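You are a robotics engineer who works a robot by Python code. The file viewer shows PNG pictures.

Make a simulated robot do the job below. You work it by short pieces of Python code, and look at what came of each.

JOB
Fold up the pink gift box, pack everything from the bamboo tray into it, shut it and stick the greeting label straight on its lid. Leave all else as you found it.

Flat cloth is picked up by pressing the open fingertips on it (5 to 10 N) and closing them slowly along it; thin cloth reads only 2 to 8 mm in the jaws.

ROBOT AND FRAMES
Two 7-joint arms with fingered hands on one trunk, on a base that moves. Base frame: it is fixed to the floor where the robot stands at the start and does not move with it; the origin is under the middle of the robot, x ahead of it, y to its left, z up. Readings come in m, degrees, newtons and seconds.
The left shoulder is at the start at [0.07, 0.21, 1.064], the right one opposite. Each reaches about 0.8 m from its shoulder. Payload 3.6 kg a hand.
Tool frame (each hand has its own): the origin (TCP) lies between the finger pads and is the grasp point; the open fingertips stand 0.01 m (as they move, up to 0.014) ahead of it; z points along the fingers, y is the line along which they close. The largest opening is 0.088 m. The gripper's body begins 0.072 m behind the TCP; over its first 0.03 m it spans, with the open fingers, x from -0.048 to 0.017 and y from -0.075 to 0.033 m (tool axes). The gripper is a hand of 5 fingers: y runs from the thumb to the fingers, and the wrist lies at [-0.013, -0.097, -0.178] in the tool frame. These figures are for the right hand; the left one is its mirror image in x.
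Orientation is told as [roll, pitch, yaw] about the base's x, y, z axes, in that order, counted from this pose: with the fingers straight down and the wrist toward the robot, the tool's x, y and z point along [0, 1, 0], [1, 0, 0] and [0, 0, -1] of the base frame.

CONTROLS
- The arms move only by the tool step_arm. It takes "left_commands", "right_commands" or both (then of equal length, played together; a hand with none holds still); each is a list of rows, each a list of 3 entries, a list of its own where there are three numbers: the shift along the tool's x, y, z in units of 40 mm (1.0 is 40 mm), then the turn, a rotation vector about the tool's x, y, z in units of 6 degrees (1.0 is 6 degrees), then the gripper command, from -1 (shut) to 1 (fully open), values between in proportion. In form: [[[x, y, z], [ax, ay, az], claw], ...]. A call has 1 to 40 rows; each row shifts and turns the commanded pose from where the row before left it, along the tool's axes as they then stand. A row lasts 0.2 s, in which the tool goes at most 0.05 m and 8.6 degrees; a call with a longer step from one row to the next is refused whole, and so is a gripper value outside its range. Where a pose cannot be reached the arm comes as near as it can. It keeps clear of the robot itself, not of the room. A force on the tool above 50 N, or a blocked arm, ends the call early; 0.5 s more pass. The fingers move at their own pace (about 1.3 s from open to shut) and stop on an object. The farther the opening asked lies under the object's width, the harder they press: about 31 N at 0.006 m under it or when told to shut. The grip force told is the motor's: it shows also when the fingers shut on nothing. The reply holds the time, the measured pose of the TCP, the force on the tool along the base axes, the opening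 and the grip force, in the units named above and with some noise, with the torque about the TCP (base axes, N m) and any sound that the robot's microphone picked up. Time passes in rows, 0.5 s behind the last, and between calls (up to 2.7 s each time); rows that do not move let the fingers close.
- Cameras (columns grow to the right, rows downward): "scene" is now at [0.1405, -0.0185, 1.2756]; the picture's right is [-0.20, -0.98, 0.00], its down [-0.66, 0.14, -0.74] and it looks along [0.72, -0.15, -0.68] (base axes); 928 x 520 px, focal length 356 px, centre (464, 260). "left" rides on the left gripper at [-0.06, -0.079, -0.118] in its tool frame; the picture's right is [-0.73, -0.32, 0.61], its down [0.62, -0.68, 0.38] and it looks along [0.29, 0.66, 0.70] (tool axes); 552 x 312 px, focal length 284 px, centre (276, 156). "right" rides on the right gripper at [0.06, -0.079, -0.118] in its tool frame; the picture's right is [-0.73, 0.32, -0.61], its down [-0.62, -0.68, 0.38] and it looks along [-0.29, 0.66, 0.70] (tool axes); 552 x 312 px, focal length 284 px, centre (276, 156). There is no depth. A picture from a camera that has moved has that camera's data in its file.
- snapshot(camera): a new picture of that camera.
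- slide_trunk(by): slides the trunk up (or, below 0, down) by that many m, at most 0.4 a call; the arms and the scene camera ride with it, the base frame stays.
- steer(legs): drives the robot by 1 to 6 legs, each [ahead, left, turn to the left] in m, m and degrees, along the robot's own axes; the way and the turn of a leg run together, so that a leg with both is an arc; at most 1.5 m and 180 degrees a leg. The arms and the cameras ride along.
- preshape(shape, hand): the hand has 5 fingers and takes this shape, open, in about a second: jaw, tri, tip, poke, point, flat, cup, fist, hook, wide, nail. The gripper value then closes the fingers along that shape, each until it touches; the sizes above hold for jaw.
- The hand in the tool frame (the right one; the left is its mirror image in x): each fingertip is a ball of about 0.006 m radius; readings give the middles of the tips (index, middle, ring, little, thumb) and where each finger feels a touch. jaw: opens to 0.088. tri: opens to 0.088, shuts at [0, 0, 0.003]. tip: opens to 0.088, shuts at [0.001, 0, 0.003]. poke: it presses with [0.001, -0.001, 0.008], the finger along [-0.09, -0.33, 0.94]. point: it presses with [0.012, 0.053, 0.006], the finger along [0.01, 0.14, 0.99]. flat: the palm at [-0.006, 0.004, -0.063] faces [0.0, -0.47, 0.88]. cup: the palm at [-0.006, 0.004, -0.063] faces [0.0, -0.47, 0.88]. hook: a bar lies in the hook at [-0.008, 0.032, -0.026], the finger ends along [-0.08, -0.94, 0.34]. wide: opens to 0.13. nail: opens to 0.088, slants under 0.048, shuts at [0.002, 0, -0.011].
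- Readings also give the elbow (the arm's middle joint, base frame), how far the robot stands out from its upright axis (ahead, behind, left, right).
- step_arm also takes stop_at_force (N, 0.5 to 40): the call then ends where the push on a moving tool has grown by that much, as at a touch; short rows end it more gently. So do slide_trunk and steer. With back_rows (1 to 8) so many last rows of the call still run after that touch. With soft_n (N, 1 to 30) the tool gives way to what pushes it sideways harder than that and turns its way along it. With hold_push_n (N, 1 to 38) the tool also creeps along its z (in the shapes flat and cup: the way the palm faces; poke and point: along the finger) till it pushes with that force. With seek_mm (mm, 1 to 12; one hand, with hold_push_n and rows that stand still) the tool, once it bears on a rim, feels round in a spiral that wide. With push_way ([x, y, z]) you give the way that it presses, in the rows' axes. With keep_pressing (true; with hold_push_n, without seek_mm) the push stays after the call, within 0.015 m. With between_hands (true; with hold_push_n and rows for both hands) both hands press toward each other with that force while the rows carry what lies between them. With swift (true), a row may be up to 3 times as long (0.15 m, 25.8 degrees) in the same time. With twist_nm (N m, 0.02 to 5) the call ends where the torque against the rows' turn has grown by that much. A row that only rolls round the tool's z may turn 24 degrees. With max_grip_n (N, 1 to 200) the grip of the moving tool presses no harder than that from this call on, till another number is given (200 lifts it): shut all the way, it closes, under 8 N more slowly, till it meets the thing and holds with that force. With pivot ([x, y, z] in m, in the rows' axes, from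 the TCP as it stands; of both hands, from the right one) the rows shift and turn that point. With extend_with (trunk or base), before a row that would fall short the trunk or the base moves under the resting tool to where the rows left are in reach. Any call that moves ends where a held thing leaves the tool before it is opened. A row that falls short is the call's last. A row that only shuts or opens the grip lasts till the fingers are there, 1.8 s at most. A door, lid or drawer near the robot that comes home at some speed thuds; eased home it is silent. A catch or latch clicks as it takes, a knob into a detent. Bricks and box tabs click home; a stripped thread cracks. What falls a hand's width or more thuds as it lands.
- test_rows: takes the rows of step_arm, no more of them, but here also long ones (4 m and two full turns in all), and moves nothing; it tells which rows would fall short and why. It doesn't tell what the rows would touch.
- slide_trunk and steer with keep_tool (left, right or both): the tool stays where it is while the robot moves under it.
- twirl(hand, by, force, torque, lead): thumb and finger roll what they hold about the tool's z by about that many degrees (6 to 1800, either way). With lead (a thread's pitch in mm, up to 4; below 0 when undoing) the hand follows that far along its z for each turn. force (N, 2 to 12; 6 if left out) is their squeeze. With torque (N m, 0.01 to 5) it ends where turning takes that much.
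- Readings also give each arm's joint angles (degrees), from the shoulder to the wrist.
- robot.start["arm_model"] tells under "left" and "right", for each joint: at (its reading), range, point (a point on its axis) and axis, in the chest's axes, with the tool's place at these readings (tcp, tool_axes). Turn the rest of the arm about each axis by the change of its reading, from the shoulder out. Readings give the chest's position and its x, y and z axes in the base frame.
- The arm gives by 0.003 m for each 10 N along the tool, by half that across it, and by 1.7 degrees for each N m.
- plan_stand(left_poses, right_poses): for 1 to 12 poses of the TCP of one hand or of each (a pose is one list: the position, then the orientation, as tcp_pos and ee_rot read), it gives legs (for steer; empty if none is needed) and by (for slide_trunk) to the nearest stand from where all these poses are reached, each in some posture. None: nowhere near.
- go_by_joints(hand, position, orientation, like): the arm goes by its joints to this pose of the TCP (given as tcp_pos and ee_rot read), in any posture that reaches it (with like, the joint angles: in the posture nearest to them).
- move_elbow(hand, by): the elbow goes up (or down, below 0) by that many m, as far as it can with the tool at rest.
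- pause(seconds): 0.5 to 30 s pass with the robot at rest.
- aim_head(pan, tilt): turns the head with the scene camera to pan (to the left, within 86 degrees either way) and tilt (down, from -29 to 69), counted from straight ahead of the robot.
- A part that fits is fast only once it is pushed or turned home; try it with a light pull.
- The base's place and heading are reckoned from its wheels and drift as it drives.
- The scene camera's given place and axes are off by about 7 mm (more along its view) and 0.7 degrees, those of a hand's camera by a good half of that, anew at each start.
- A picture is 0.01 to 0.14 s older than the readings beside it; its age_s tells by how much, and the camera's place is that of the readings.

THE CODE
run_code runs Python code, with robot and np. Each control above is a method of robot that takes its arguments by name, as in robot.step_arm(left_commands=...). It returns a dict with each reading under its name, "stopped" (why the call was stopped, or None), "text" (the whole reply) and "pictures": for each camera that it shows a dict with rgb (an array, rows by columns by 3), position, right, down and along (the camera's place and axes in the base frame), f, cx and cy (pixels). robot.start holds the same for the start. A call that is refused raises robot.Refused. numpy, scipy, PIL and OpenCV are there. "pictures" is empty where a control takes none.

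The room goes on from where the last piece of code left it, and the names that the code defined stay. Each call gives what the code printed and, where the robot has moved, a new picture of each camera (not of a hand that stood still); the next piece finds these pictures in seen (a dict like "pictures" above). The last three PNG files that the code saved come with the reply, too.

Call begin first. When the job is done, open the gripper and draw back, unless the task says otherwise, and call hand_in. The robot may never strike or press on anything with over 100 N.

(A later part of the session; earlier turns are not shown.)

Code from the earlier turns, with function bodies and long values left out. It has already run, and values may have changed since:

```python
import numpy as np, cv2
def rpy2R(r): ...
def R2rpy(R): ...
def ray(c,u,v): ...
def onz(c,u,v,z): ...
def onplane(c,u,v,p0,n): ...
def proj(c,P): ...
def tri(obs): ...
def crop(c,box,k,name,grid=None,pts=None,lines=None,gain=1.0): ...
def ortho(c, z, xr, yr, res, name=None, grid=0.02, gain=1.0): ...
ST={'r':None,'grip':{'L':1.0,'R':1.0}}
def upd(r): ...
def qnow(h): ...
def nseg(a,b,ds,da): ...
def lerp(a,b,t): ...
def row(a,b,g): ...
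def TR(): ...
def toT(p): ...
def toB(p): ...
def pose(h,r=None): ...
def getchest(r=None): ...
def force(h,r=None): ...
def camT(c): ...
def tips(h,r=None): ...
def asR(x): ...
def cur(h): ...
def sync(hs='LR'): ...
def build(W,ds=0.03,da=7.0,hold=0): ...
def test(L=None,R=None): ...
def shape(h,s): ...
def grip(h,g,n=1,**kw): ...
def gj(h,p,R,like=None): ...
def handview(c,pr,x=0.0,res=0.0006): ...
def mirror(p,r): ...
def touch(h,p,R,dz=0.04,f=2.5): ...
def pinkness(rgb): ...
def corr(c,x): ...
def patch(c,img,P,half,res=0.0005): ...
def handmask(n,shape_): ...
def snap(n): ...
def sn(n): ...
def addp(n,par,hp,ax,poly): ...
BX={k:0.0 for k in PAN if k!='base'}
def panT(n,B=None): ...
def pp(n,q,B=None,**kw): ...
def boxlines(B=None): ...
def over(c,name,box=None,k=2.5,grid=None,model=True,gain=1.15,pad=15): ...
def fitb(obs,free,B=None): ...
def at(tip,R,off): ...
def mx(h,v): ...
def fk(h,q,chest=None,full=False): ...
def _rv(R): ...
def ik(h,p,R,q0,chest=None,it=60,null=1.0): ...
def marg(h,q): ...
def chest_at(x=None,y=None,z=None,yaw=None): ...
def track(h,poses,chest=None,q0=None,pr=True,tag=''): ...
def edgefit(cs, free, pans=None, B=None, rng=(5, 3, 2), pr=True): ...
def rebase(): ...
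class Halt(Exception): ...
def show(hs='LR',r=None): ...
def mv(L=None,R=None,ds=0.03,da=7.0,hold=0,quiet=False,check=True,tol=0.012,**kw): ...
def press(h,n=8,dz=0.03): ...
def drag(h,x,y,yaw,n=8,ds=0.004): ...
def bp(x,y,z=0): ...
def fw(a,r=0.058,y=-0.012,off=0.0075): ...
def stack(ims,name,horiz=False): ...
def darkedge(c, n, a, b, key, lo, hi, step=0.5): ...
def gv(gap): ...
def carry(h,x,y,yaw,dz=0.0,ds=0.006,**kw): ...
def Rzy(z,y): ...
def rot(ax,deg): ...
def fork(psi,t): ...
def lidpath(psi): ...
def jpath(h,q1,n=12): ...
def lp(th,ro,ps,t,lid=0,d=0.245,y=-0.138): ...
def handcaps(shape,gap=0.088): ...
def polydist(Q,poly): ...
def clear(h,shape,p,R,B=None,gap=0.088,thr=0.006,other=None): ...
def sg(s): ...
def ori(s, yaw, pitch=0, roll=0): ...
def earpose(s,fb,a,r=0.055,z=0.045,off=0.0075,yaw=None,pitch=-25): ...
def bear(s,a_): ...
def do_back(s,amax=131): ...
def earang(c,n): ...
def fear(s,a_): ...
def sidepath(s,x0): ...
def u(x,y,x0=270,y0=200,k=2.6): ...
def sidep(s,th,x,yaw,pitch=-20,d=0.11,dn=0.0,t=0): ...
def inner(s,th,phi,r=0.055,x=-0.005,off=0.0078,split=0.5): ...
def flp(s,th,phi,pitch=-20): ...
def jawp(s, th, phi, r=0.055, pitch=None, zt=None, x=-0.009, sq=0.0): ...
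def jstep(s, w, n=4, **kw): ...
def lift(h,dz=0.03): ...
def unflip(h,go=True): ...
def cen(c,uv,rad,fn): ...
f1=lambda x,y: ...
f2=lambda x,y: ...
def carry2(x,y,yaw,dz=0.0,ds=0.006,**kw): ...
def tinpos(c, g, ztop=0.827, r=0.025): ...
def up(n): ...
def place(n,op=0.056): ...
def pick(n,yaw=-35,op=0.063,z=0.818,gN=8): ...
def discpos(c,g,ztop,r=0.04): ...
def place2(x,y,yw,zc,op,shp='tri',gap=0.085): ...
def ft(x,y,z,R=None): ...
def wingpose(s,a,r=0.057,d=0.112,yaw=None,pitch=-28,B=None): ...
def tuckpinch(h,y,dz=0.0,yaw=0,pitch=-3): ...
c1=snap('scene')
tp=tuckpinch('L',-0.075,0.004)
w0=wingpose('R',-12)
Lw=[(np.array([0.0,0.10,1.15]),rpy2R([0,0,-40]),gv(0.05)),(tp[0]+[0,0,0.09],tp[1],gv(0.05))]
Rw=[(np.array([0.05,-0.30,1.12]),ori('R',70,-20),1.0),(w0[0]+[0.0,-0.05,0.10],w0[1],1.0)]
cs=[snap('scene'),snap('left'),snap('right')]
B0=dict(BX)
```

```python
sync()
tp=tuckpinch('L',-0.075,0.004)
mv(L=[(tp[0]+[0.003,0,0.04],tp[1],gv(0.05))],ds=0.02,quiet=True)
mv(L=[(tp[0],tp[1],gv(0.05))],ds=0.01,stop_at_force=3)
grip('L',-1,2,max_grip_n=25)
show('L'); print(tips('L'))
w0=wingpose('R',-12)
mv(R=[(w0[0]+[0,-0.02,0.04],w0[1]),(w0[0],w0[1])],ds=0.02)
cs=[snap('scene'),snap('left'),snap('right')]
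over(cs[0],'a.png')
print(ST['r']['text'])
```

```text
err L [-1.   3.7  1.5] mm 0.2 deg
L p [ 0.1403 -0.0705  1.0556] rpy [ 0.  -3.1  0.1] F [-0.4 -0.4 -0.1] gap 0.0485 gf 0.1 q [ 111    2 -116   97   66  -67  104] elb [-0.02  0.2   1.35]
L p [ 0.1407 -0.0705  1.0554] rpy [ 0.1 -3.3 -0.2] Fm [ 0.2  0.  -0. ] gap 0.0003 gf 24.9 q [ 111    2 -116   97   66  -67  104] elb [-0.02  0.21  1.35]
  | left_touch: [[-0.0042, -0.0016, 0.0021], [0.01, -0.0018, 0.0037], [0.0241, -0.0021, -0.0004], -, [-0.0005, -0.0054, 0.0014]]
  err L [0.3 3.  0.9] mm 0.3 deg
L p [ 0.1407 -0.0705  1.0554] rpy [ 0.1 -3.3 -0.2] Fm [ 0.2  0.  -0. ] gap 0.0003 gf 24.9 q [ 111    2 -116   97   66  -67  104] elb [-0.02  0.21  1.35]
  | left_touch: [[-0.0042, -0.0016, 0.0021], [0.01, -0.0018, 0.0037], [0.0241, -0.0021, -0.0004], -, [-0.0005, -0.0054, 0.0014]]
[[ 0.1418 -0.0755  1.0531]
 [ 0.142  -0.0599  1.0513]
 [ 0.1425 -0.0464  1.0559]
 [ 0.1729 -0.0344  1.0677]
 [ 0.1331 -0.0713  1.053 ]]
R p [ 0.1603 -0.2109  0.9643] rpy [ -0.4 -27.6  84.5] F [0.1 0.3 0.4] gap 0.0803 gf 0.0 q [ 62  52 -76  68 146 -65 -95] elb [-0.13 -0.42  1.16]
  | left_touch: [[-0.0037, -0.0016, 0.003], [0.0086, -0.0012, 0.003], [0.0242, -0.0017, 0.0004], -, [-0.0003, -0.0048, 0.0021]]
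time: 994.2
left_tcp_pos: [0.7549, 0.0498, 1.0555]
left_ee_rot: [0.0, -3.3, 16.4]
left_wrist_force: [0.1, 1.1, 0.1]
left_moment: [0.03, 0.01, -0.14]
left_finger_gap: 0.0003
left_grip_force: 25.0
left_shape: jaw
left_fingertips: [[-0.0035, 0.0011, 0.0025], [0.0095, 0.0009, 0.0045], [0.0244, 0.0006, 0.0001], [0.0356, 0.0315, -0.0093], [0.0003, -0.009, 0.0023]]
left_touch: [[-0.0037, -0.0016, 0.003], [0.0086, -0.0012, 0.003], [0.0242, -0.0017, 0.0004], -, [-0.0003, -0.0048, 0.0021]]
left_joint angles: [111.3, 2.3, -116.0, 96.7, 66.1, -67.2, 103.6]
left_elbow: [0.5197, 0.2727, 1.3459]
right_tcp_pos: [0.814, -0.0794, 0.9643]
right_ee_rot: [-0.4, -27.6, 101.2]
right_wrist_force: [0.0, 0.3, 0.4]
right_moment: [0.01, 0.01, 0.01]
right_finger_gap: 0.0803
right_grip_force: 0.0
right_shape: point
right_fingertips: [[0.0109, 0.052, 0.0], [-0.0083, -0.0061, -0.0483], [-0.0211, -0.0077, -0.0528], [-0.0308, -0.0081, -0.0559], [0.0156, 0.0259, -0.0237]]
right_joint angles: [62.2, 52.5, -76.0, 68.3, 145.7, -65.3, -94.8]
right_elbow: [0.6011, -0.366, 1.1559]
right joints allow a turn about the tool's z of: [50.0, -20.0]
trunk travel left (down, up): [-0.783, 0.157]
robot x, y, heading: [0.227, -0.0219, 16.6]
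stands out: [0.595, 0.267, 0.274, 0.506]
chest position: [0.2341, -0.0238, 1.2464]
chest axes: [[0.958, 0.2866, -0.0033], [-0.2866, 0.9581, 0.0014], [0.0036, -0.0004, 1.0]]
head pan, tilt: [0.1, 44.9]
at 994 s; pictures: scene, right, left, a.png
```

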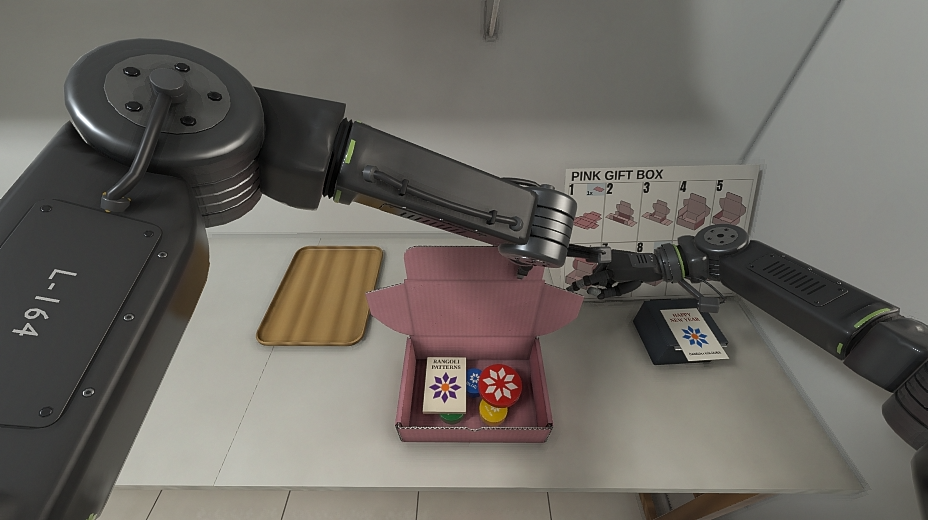

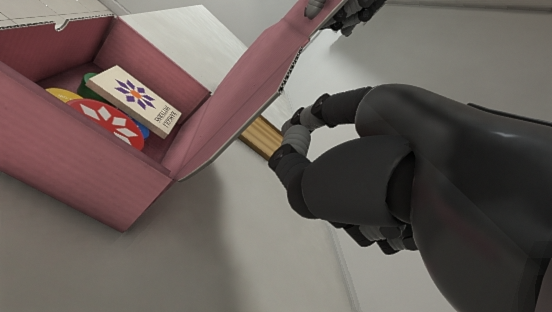

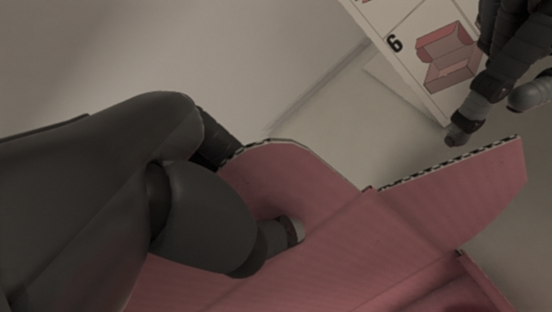

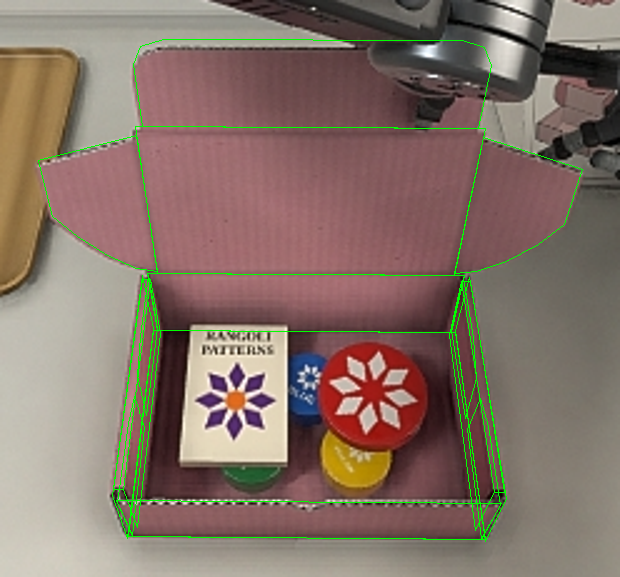

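```python
for a in (8,25,45,65):
    mv(R=[wingpose('R',a-8),wingpose('R',a)],ds=0.01,da=4,quiet=True)
    print(a,np.round(force('R'),1),np.round(force('L'),1),ST['r']['left_moment'])
BX['wR']=65
cs=[snap('scene'),snap('left'),snap('right')]
over(cs[0],'a.png'); over(cs[1],'b.png',box=(0,0,552,312),k=1.6)
```

```text
8 [ 0.8 -0.1 -1.1] [-0.4  0.7  0.3] [0.03, 0.02, -0.1]
25 [ 2.5  0.3 -0.5] [-1.1 -0.6 -0.4] [0.01, 0.0, -0.24]
45 [ 1.3 -2.  -1.4] [-1.8  1.5 -0.3] [0.0, 0.07, -0.26]
65 [ 1.2 -1.6  0.5] [-1.5  1.9  0. ] [-0.01, 0.04, -0.21]
at 999 s; pictures: scene, right, a.png, b.png
```

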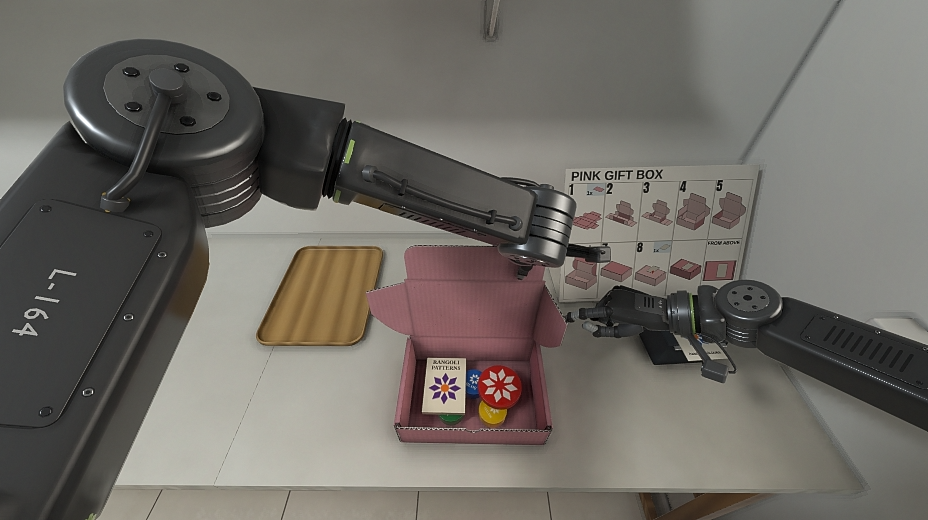

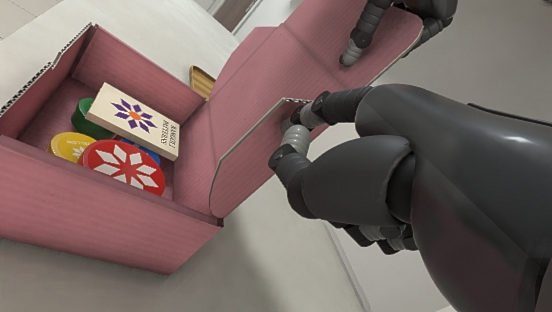

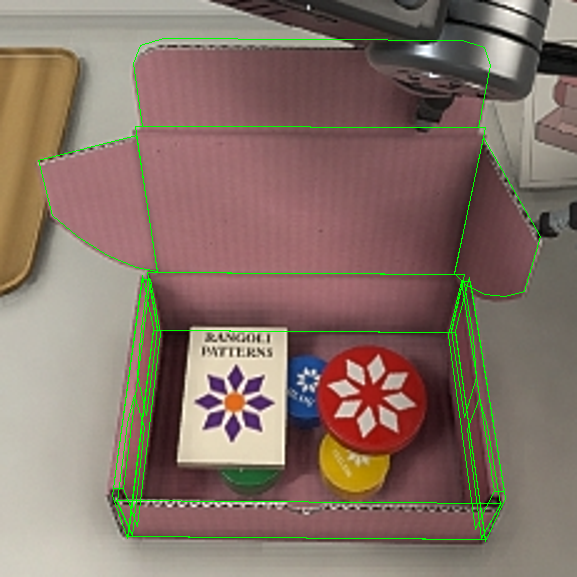

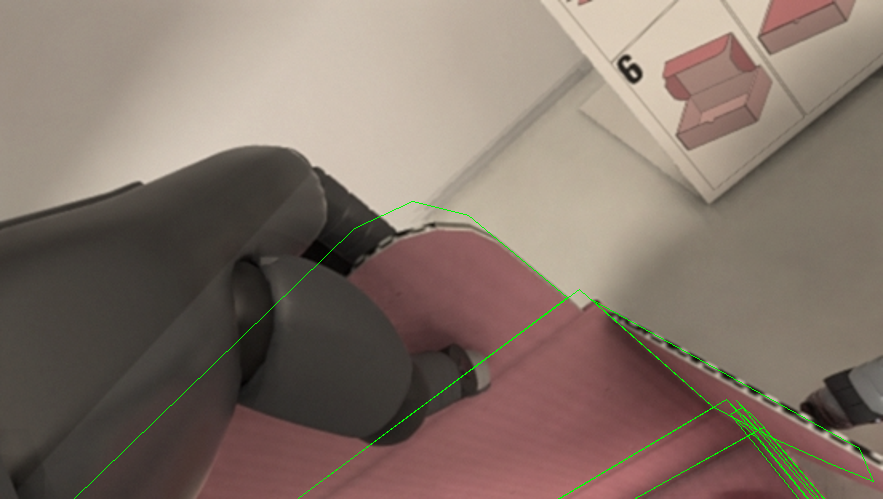

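```python
edgefit(cs,['x','y','yaw','lid','tuck','wR'],pans=['lid','tuck','wR','wL','F','oR','oL'])
for a in (85,105,122):
    mv(R=[wingpose('R',a-9),wingpose('R',a)],ds=0.01,da=4,quiet=True)
    print(a,np.round(force('R'),1),np.round(force('L'),1),ST['r']['left_moment'])
BX['wR']=122
cs=[snap('scene'),snap('left'),snap('right')]
edgefit(cs,['x','y','yaw','lid','tuck','wR'],pans=['lid','tuck','wR','wL','F','oR','oL'])
over(cs[0],'a.png')
mv(R=[wingpose('R',a) for a in (110,95,80,65,55)],ds=0.01,da=4,quiet=True)
BX['wR']=85
cs=[snap('scene'),snap('left'),snap('right')]
edgefit(cs,['x','y','yaw','lid','tuck','wR'],pans=['lid','tuck','wR','wL','F','oR','oL'],rng=(9,5,3,2))
over(cs[0],'b.png'); over(cs[1],'c.png',box=(0,0,552,312),k=1.6)
```

```text
{'x': 0.0437, 'y': 0.0019, 'yaw': -0.5, 'lid': 1.6, 'tuck': -0.9, 'wR': 67.3} n 289 med 0.32
85 [-0.4 -1.8 -0.2] [-0.1  1.4 -0.6] [-0.04, -0.01, -0.2]
105 [-0.8 -0.6 -0.7] [0.5 2.6 0. ] [-0.05, 0.0, -0.2]
  err R [-2.3 -0.8 -1.9] mm 0.4 deg
122 [-0.3 -1.9  0. ] [1.  2.8 0.2] [0.0, 0.02, -0.2]
{'x': 0.0443, 'y': 0.0021, 'yaw': -0.2, 'lid': 0.1, 'tuck': 2.6, 'wR': 122.0} n 224 med 0.23
{'x': 0.0454, 'y': 0.0013, 'yaw': -0.2, 'lid': 0.9, 'tuck': 1.6, 'wR': 83.5} n 297 med 0.32
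at 1005 s; pictures: scene, right, a.png, b.png, c.png
```

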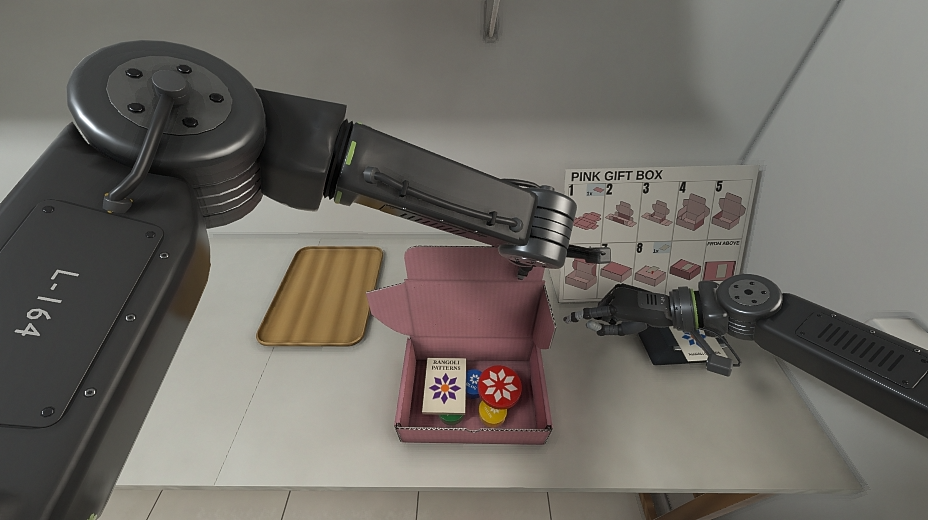

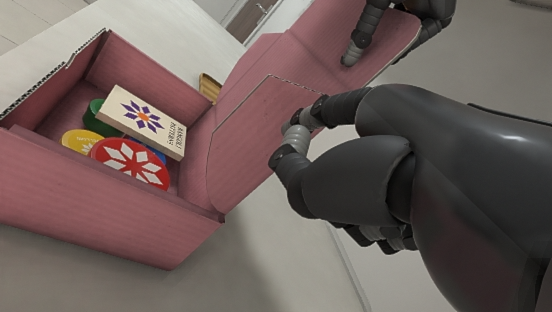

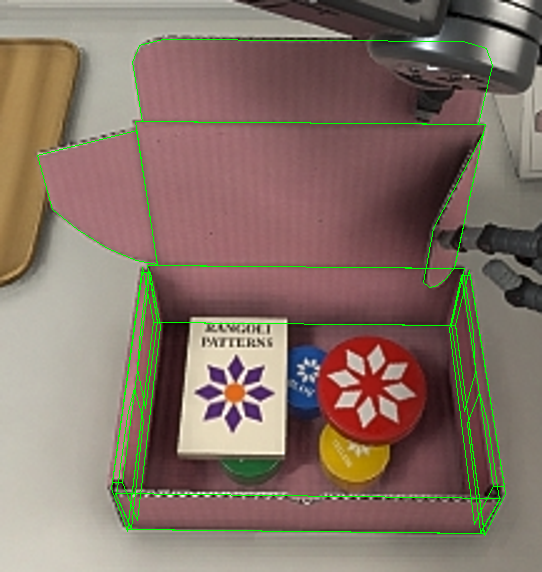

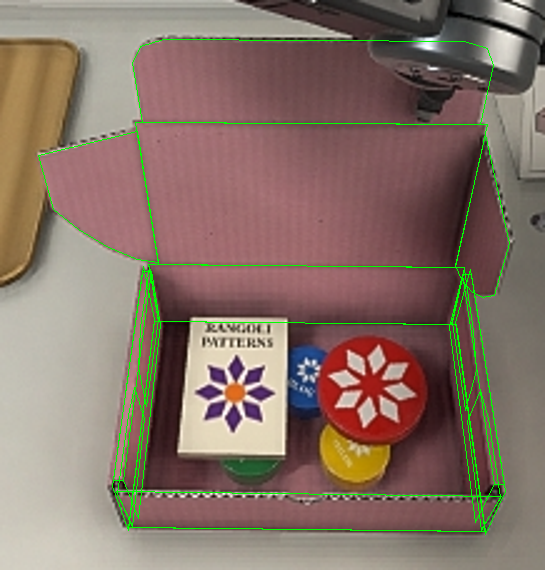

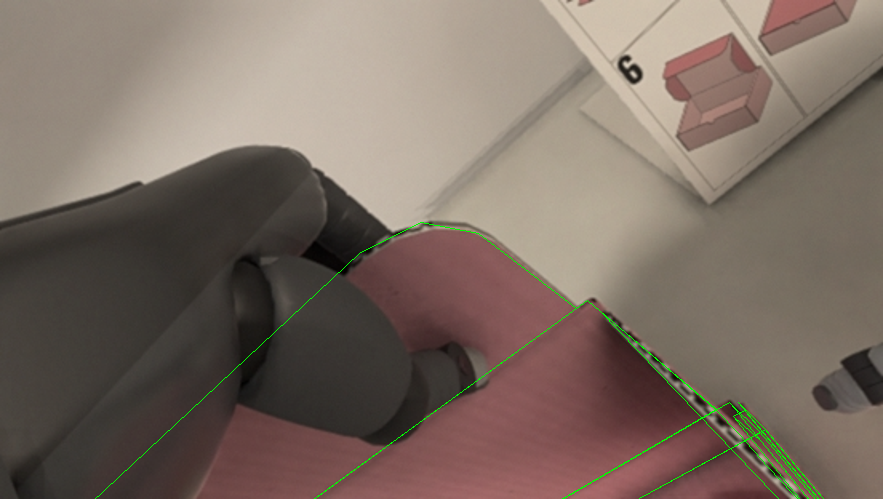

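```python
mv(R=[wingpose('R',a) for a in (70,85,100,112,122)],ds=0.01,da=4,quiet=True)
mv(R=[wingpose('R',a) for a in (110,95,80,65,55)],ds=0.01,da=4,quiet=True)
BX['wR']=87
cs=[snap('scene'),snap('left'),snap('right')]
edgefit(cs,['x','y','yaw','lid','tuck','wR'],pans=['lid','tuck','wR','wL','F','oR','oL'],rng=(9,5,3,2))
over(cs[0],'b.png')
```

```text
{'x': 0.047, 'y': 0.0006, 'yaw': 0.1, 'lid': 1.2, 'tuck': 2.8, 'wR': 88.0} n 333 med 0.39
at 1011 s; pictures: scene, b.png
```

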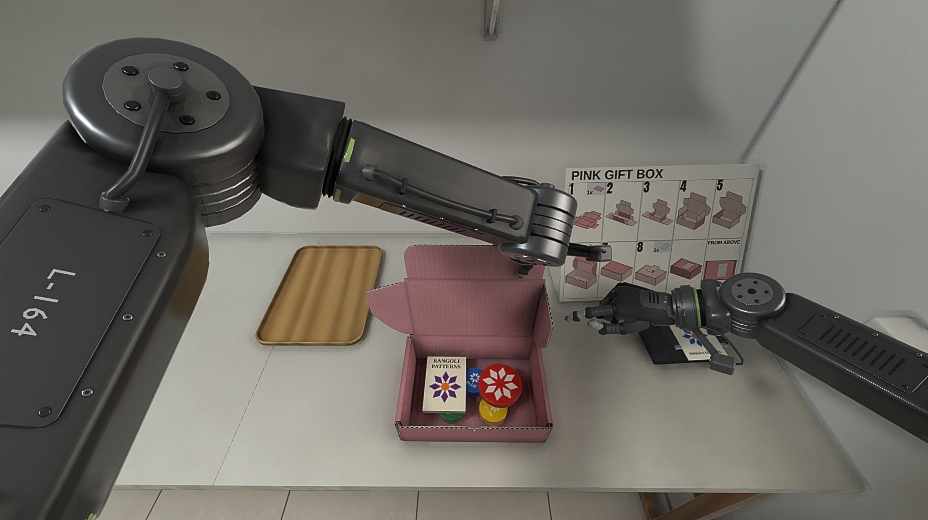

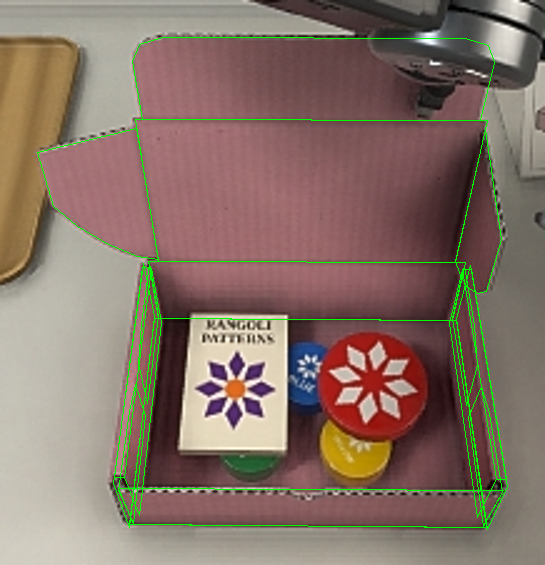

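```python
grip('L',gv(0.05),2)
sync()
p,R=pose('L')
pr,Rr=pose('R')
mv(L=[(p+[0.003,0,0.095],R)],R=[(pr+[-0.01,-0.04,0.10],Rr)],ds=0.02,quiet=True)
w0=wingpose('L',-12)
mv(L=[(np.array([0.13,0.18,1.15]),ori('L',60,-15)),(w0[0]+[0,0.05,0.10],w0[1])],quiet=True)
shape('L','point'); shape('R','jaw'); sync()
tp=tuckpinch('R',0.072,0.004)
mv(L=[(w0[0]+[0,0.05,0.10],w0[1],1.0)]*2,R=[(np.array([0.08,-0.16,1.16]),ori('R',40,-10),gv(0.05)),(tp[0]+[0.003,0,0.09],tp[1],gv(0.05))])
BX['tuck']=1
cs=[snap('scene'),snap('left'),snap('right')]
edgefit(cs,['x','y','yaw','lid','tuck','wR','wL'],pans=['lid','tuck','wR','wL','F','oR','oL'])
over(cs[0],'a.png')
```

```text
L p [ 0.1405 -0.0705  1.0559] rpy [ 0.1 -3.3  0. ] Fm [ 0.1 -0.1 -0.1] gap 0.0491 gf 0.0 q [ 111    2 -116   96   66  -67  104] elb [-0.03  0.21  1.35]
  err L [0.1 2.9 1.4] mm 0.3 deg
L p [0.1607 0.2644 1.066 ] rpy [  0.  -28.  -84.1] F [-0.3  0.5  0. ] gap 0.0 gf 0.0 q [ 80  60 -88  73 153 -69 -89] elb [-0.13  0.47  1.22]
R p [0.1373 0.0728 1.1446] rpy [-0.2 -3.   0.2] F [-0.5  0.6  0.5] gap 0.0481 gf 0.0 q [ 118    9 -107   99   74  -74   94] elb [-0.04 -0.22  1.38]
{'x': 0.0468, 'y': 0.0011, 'yaw': 0.1, 'lid': 0.5, 'tuck': 3.3, 'wR': 87.2, 'wL': 0.6} n 349 med 0.46
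at 1026 s; pictures: scene, right, left, a.png
```

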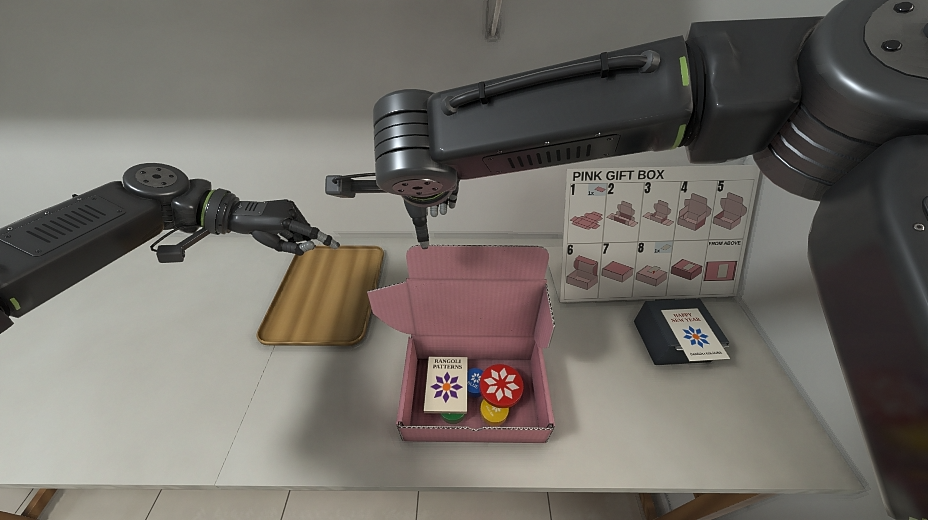

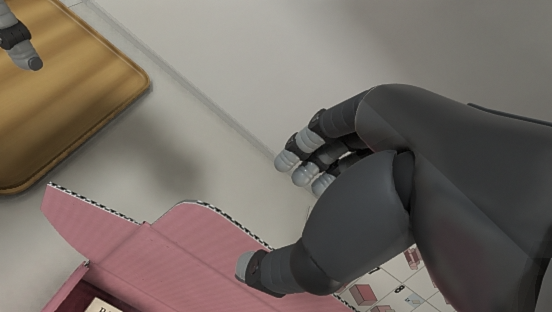

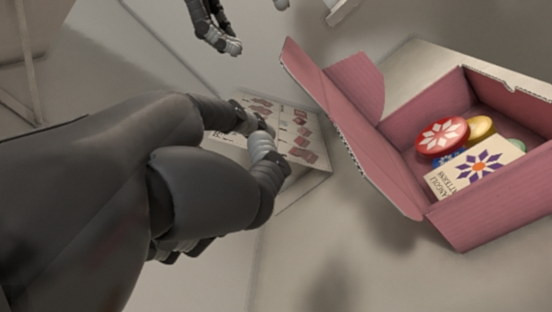

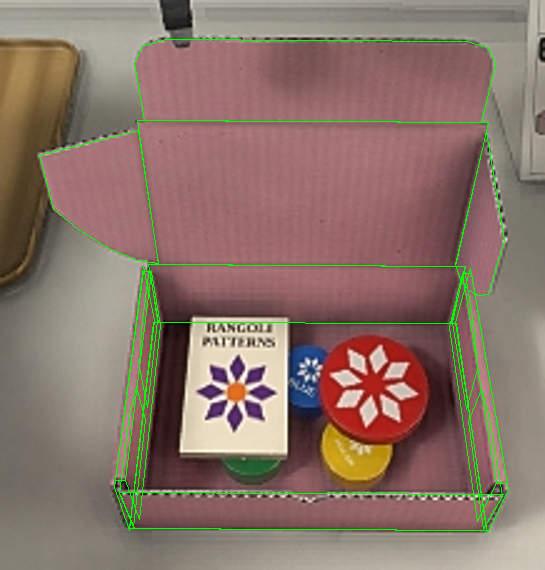

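```python
print(ST['r']['left_fingertips'],ST['r']['left_shape'])
sync()
tp=tuckpinch('R',0.072,0.004)
tp=(tp[0]+[0.003,0,0],tp[1])
mv(R=[(tp[0]+[0.0,0,0.04],tp[1],gv(0.05))],ds=0.02,quiet=True)
mv(R=[(tp[0],tp[1],gv(0.05))],ds=0.01,stop_at_force=3,quiet=True)
grip('R',-1,2,max_grip_n=25)
w0=wingpose('L',-12)
mv(L=[(w0[0]+[0,0.02,0.04],w0[1]),(w0[0],w0[1])],ds=0.02)
cs=[snap('scene'),snap('left'),snap('right')]
edgefit(cs,['x','y','yaw','lid','tuck','wR','wL'],pans=['lid','tuck','wR','wL','F','oR','oL'])
for a in (8,25,45,65):
    mv(L=[wingpose('L',a-8),wingpose('L',a)],ds=0.01,da=4,quiet=True)
    print(a,np.round(force('L'),1),np.round(force('R'),1),ST['r']['right_moment'])
BX['wL']=65
cs=[snap('scene'),snap('left'),snap('right')]
edgefit(cs,['x','y','yaw','lid','tuck','wR','wL'],pans=['lid','tuck','wR','wL','F','oR','oL'])
over(cs[0],'a.png')
```

```text
[[-0.0108, 0.0528, 0.0], [0.0082, -0.0059, -0.0483], [0.0217, -0.0087, -0.0521], [0.031, -0.0085, -0.057], [-0.0152, 0.0257, -0.0232]] point
R p [0.14   0.0718 1.054 ] rpy [-0.2 -2.8  0.4] Fm [-0.  -0.1  0.1] gap 0.0002 gf 24.9 q [ 111    6 -117  100   65  -67  104] elb [-0.02 -0.2   1.35]
  | right_touch: [[0.005, 0.0012, 0.002], [-0.0084, -0.0013, 0.0039], [-0.023, -0.0019, -0.0001], [-0.035, -0.0045, -0.0109], [0.0011, -0.0026, 0.0016]]
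L p [0.162  0.2198 0.9717] rpy [ -0.2 -30.  -83.6] F [ 1.9 11.6 14.9] gap 0.0 gf 0.0 q [ 61  52 -75  70 147 -64 -94] elb [-0.12  0.45  1.15]
  | left_touch: [[-0.0108, 0.0638, -0.0039], -, -, -, -]
  | right_touch: [[0.0045, 0.0013, 0.0022], [-0.01, -0.0027, 0.0029], [-0.0228, -0.0039, -0.0016], -, [0.0, -0.0029, 0.0021]]
  err L [1.3 4.7 5.8] mm 2.0 deg
{'x': 0.0461, 'y': 0.0089, 'yaw': -5.3, 'lid': 1.3, 'tuck': 3.8, 'wR': 91.8, 'wL': -9.3} n 121 med 0.54
  err L [ 0.2  1.  10.1] mm 2.6 deg
8 [ 1.9  6.1 20.7] [-1.9 -3.   0.8] [0.06, 0.01, 0.05]
  err L [ 0.   2.2 11.7] mm 2.8 deg
25 [ 1.6  5.  23.3] [-3.2  0.2 -0.1] [0.02, 0.01, 0.1]
  err L [ 1.1 -0.  11.6] mm 2.8 deg
45 [-0.3  4.3 21.5] [-3.2 -2.7  0.2] [-0.03, -0.03, 0.11]
  err L [-0.2  1.1  9.7] mm 2.2 deg
65 [-2.2  3.6 19.8] [-2.4 -1.2 -0.9] [0.01, 0.01, 0.14]
{'x': 0.0577, 'y': 0.0055, 'yaw': -4.0, 'lid': 6.5, 'tuck': -5.7, 'wR': 87.6, 'wL': 56.0} n 225 med 0.55
at 1039 s; pictures: scene, right, left, a.png
```

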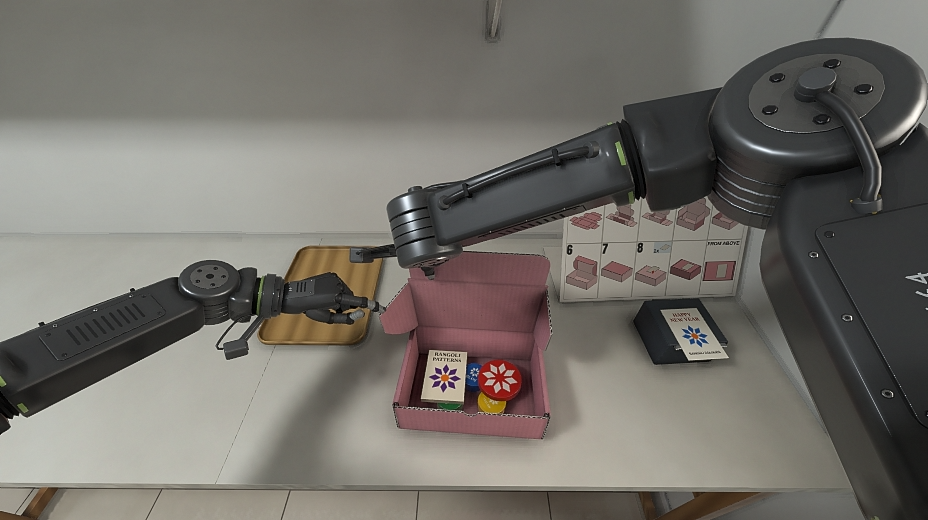

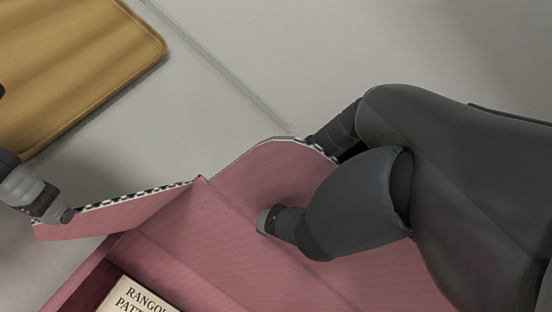

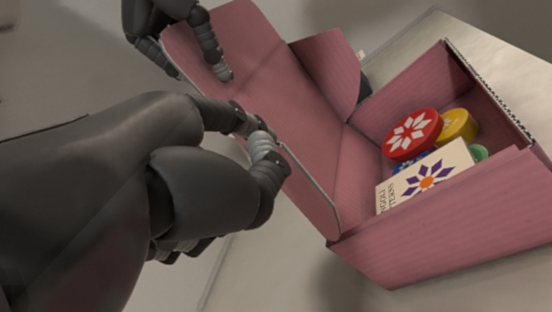

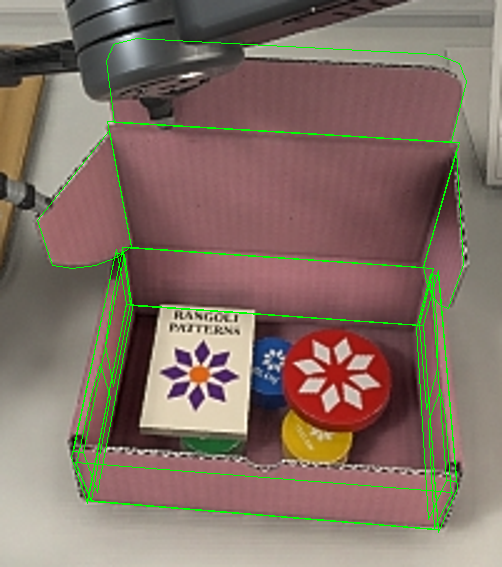

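```python
p,R=cur('L')[:2]
print(p,pose('L')[0])
for dz in (0.008,0.016,0.024,0.034):
    try:
        mv(L=[(p+[0,0,dz],R)],ds=0.002,quiet=True,tol=0.03)
    except Halt as e: print('halt',e,ST['r']['stopped'])
    print(dz,np.round(force('L'),1),np.round(force('R'),1),ST['r']['right_moment'])
cs=[snap('scene'),snap('left'),snap('right')]
BX.update(x=0.046,y=0.006,yaw=-4,lid=1,tuck=3,wL=30)
over(cs[0],'a.png')
```

```text
[0.097  0.1957 0.9683] [0.0968 0.1968 0.978 ]
  err L [-1.2  1.3  7.7] mm 1.6 deg
0.008 [-1.9  1.9 14.4] [-3.3 -1.3 -0.6] [-0.02, 0.03, 0.25]
  err L [-0.4  0.6  3.2] mm 0.9 deg
0.016 [-1.2  3.1  6.8] [-0.9 -1.2  0.1] [-0.02, 0.1, 0.21]
0.024 [-0.5 -0.4 -0.1] [ 0.6 -1.2  0.4] [0.02, -0.02, 0.09]
0.034 [-0.2  0.4 -0.6] [ 0.6 -0.2  0.3] [0.0, 0.03, 0.12]
at 1046 s; pictures: scene, left, a.png
```

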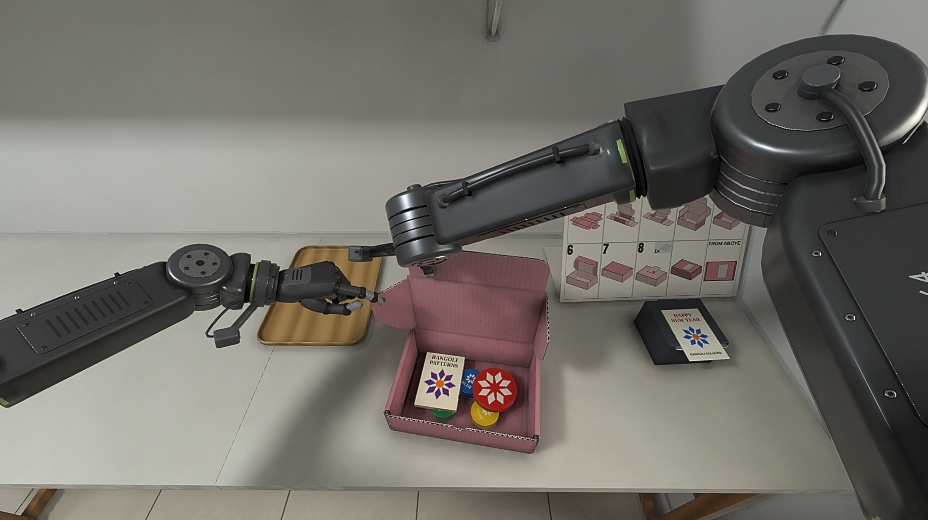

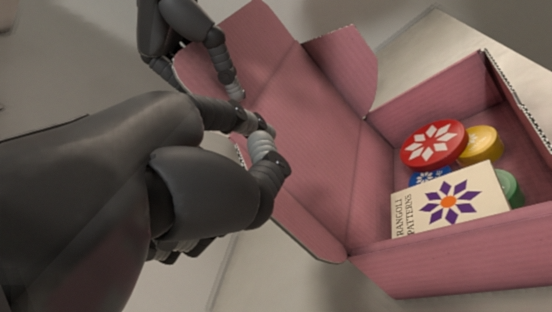

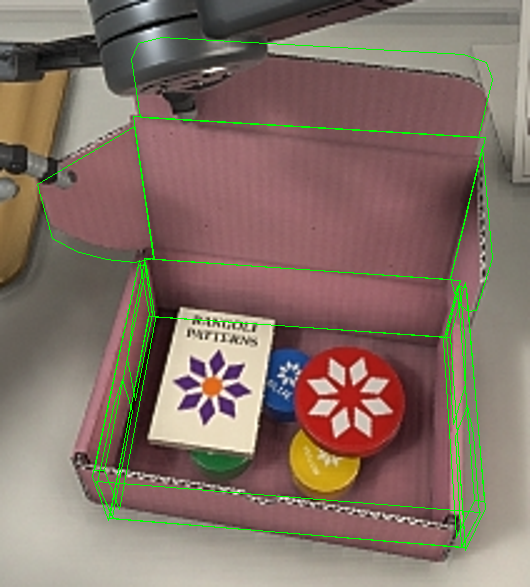

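```python
BX.update(x=0.040,y=0.018,yaw=-9,lid=1,tuck=8,wL=28,wR=87)
edgefit(cs,['x','y','yaw','lid','tuck','wR','wL'],pans=['lid','tuck','wR','wL','F','oR','oL'],rng=(9,6,4,3,2))
over(cs[0],'a.png'); over(cs[2],'b.png',box=(0,0,552,312),k=1.6); over(cs[1],'c.png',box=(0,0,552,312),k=1.6)
show('R'); print(tips('R'))
```

```text
{'x': 0.0492, 'y': 0.0153, 'yaw': -8.4, 'lid': 4.7, 'tuck': 2.7, 'wR': 86.2, 'wL': 31.4} n 302 med 0.49
R p [0.14   0.073  1.0537] rpy [-0.1 -3.   0. ] F [ 0.6 -0.2  0.3] gap 0.0002 gf 25.3 q [ 112    5 -117  100   65  -66  104] elb [-0.02 -0.2   1.35]
  | right_touch: [[0.0062, 0.0011, 0.0029], [-0.0086, -0.0023, 0.0028], [-0.0215, -0.0027, -0.0012], -, [0.0009, -0.0029, 0.0019]]
[[0.145  0.0793 1.0513]
 [0.1415 0.0641 1.0512]
 [0.1395 0.0517 1.0549]
 [0.1393 0.0374 1.0639]
 [0.1344 0.0735 1.0513]]
at 1046 s; pictures: a.png, b.png, c.png
```

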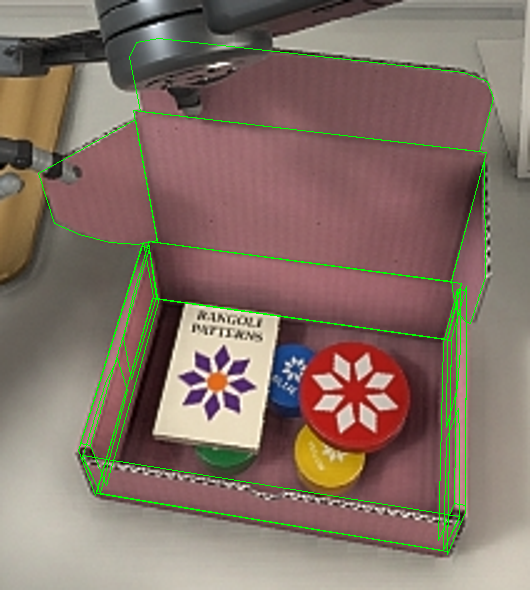

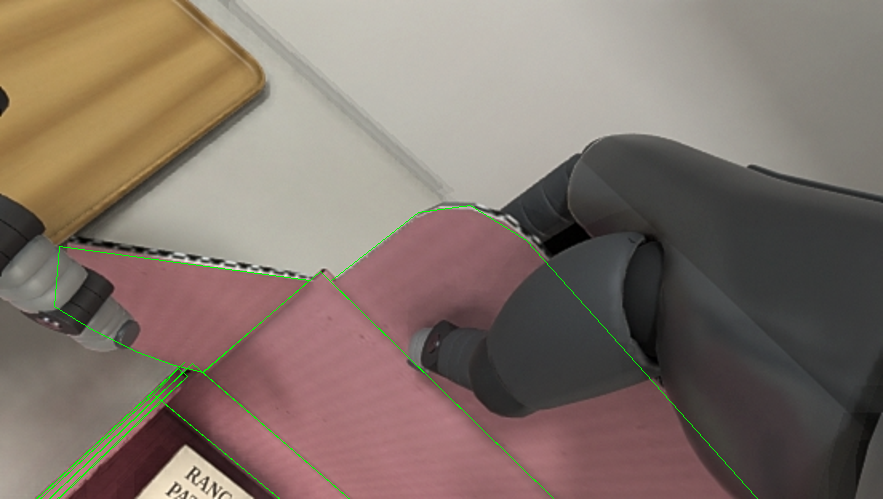

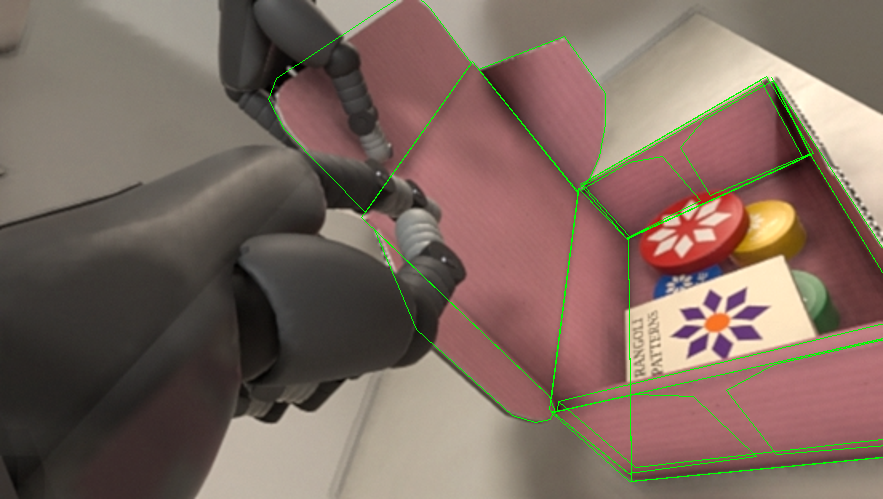

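```python
sync('L')
p,R=pose('L')
w=wingpose('L',10)
out=-(w[1]@np.array([0,1.0,0])); out[2]=0; out/=np.linalg.norm(out)
print(np.round(w[0],3),out)
mv(L=[(p+out*0.04+[0,0,0.01],R),(w[0]+out*0.05+[0,0,0.03],w[1]),(w[0]+out*0.04,w[1])],ds=0.02,quiet=True)
mv(L=[w],ds=0.01,stop_at_force=2)
cs=[snap('scene'),snap('left'),snap('right')]
edgefit(cs,['x','y','yaw','lid','tuck','wR','wL'],pans=['lid','tuck','wR','wL','F','oR','oL'])
over(cs[0],'a.png')
```

```text
[0.163 0.218 0.967] [0.0162 0.9999 0.    ]
L p [0.1649 0.2168 0.966 ] rpy [ -0.3 -27.8 -91. ] F [-0.8 -0.7  0.2] gap 0.0001 gf 0.1 q [ 66  47 -78  62 146 -72 -97] elb [-0.1   0.42  1.15]
  | right_touch: [[0.0111, 0.001, 0.0026], [-0.0083, -0.0019, 0.0035], [-0.022, -0.0044, -0.0013], [-0.033, -0.0046, -0.0104], [0.0017, -0.0038, 0.0018]]
{'x': 0.0501, 'y': 0.0165, 'yaw': -8.9, 'lid': 4.8, 'tuck': 2.8, 'wR': 85.7, 'wL': 33.8} n 308 med 0.39
at 1050 s; pictures: scene, left, a.png
```

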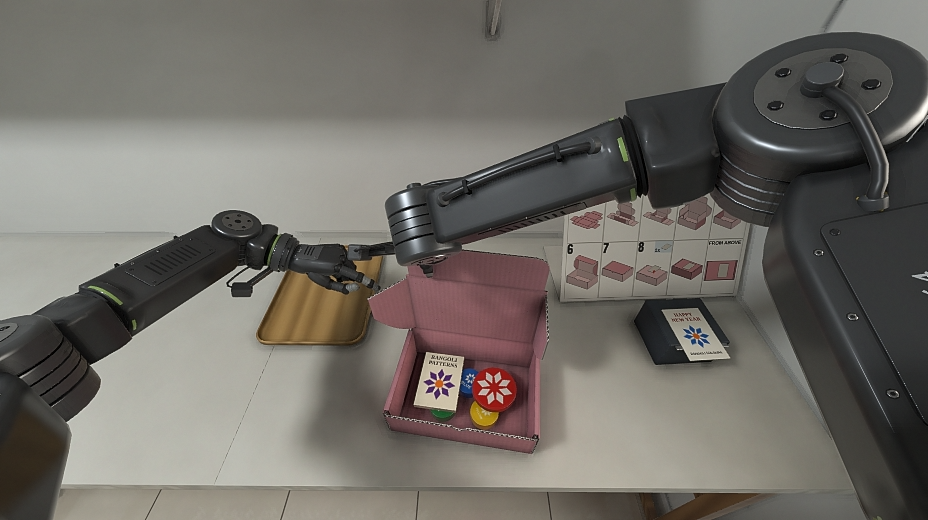

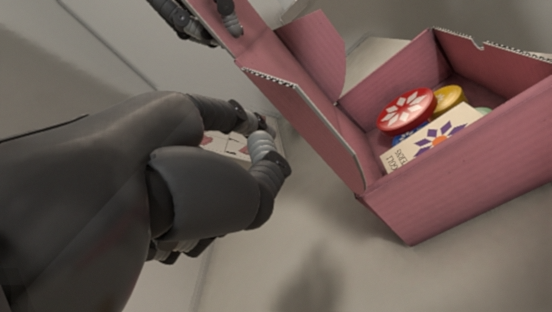

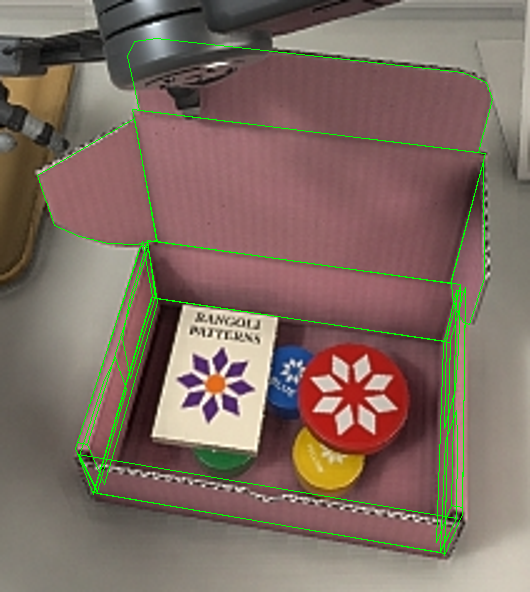

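```python
def refit(free=('x','y','yaw','lid','tuck','wR','wL'),pans=('lid','tuck','wR','wL','F','oR','oL'),rng=(5,3,2),**kw):
    BX.update(kw)
    cs=[snap('scene'),snap('left'),snap('right')]
    edgefit(cs,list(free),pans=list(pans),rng=rng)
    return cs
for a in (40,60,80,100):
    mv(L=[wingpose('L',a-10),wingpose('L',a)],ds=0.01,da=4,quiet=True)
    f=force('L'); print(a,np.round(f,1),np.round(force('R'),1),ST['r']['right_moment'])
    if np.linalg.norm(f)>6: break
    if a>=60: cs=refit(wL=a,rng=(8,5,3,2))
over(cs[0],'a.png')
```

```text
40 [ 0.3 -0.3 -1. ] [-0.3 -1.   0.4] [0.0, -0.01, 0.09]
60 [ 3.2  0.7 -0.2] [ 0.2 -0.3 -0.1] [-0.01, 0.01, 0.14]
{'x': 0.0484, 'y': 0.0152, 'yaw': -8.7, 'lid': 4.3, 'tuck': 3.0, 'wR': 86.4, 'wL': 58.4} n 321 med 0.5
80 [ 1.   2.9 -0.7] [-1.   0.1  0.1] [0.02, -0.01, 0.14]
{'x': 0.0492, 'y': 0.0149, 'yaw': -8.2, 'lid': 4.2, 'tuck': 3.7, 'wR': 85.8, 'wL': 80.7} n 292 med 0.55
  err L [ 3.   0.3 -0.6] mm 0.3 deg
100 [0.7 1.2 0.1] [-0.4 -2.3 -0.6] [0.02, 0.0, 0.07]
{'x': 0.0499, 'y': 0.0146, 'yaw': -7.4, 'lid': 5.8, 'tuck': 0.3, 'wR': 86.3, 'wL': 101.9} n 267 med 0.61
at 1056 s; pictures: scene, left, a.png
```

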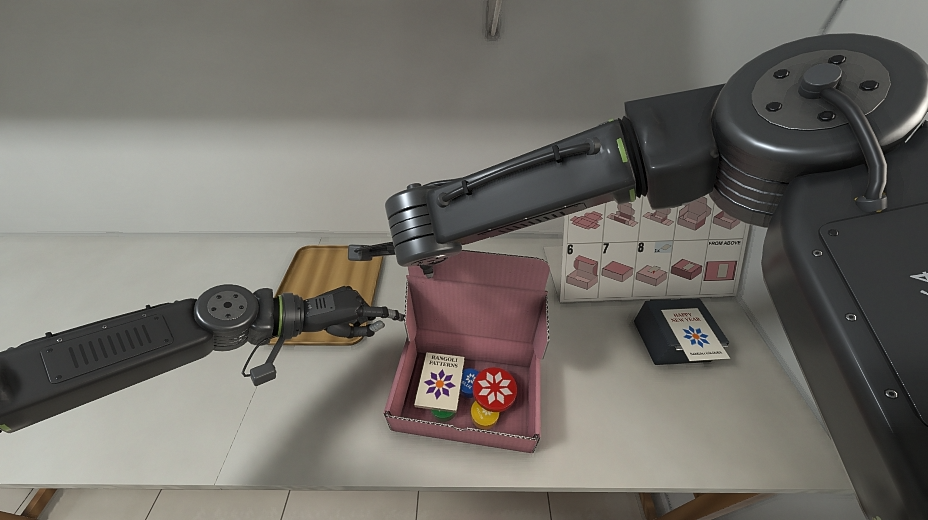

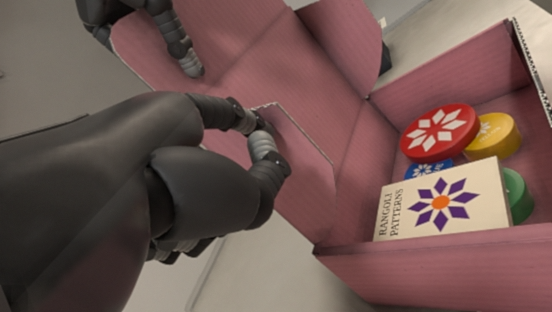

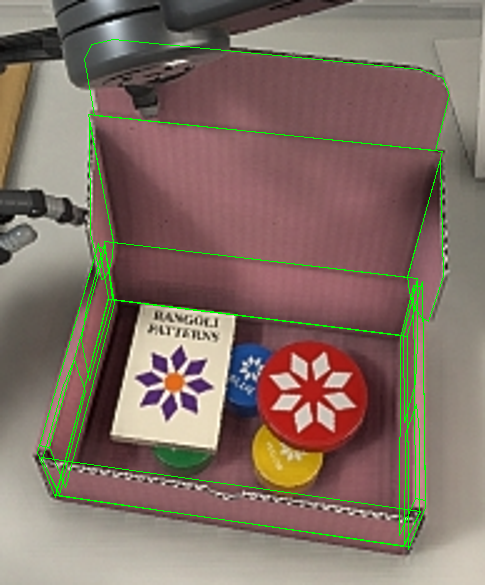

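```python
mv(L=[wingpose('L',a) for a in (108,116,124)],ds=0.01,da=4,quiet=True,hold=3)
print(np.round(force('L'),1))
cs=refit(wL=124)
mv(L=[wingpose('L',a) for a in (110,95,80,65,55)],ds=0.01,da=4,quiet=True)
cs=refit(wL=87,rng=(9,5,3,2),free=('x','y','yaw','B','F','lid','tuck','wR','wL'))
over(cs[0],'a.png'); over(cs[1],'b.png',box=(0,0,552,312),k=1.6)
```

```text
[-0.3  2.3 -1.2]
{'x': 0.047, 'y': 0.0163, 'yaw': -8.3, 'lid': 2.4, 'tuck': 7.7, 'wR': 85.4, 'wL': 124.0} n 250 med 0.37
{'x': 0.0468, 'y': 0.015, 'yaw': -8.4, 'B': 82.4, 'F': 90.0, 'lid': 10.8, 'tuck': 0.3, 'wR': 85.6, 'wL': 83.1} n 299 med 0.39
at 1061 s; pictures: scene, left, a.png, b.png
```

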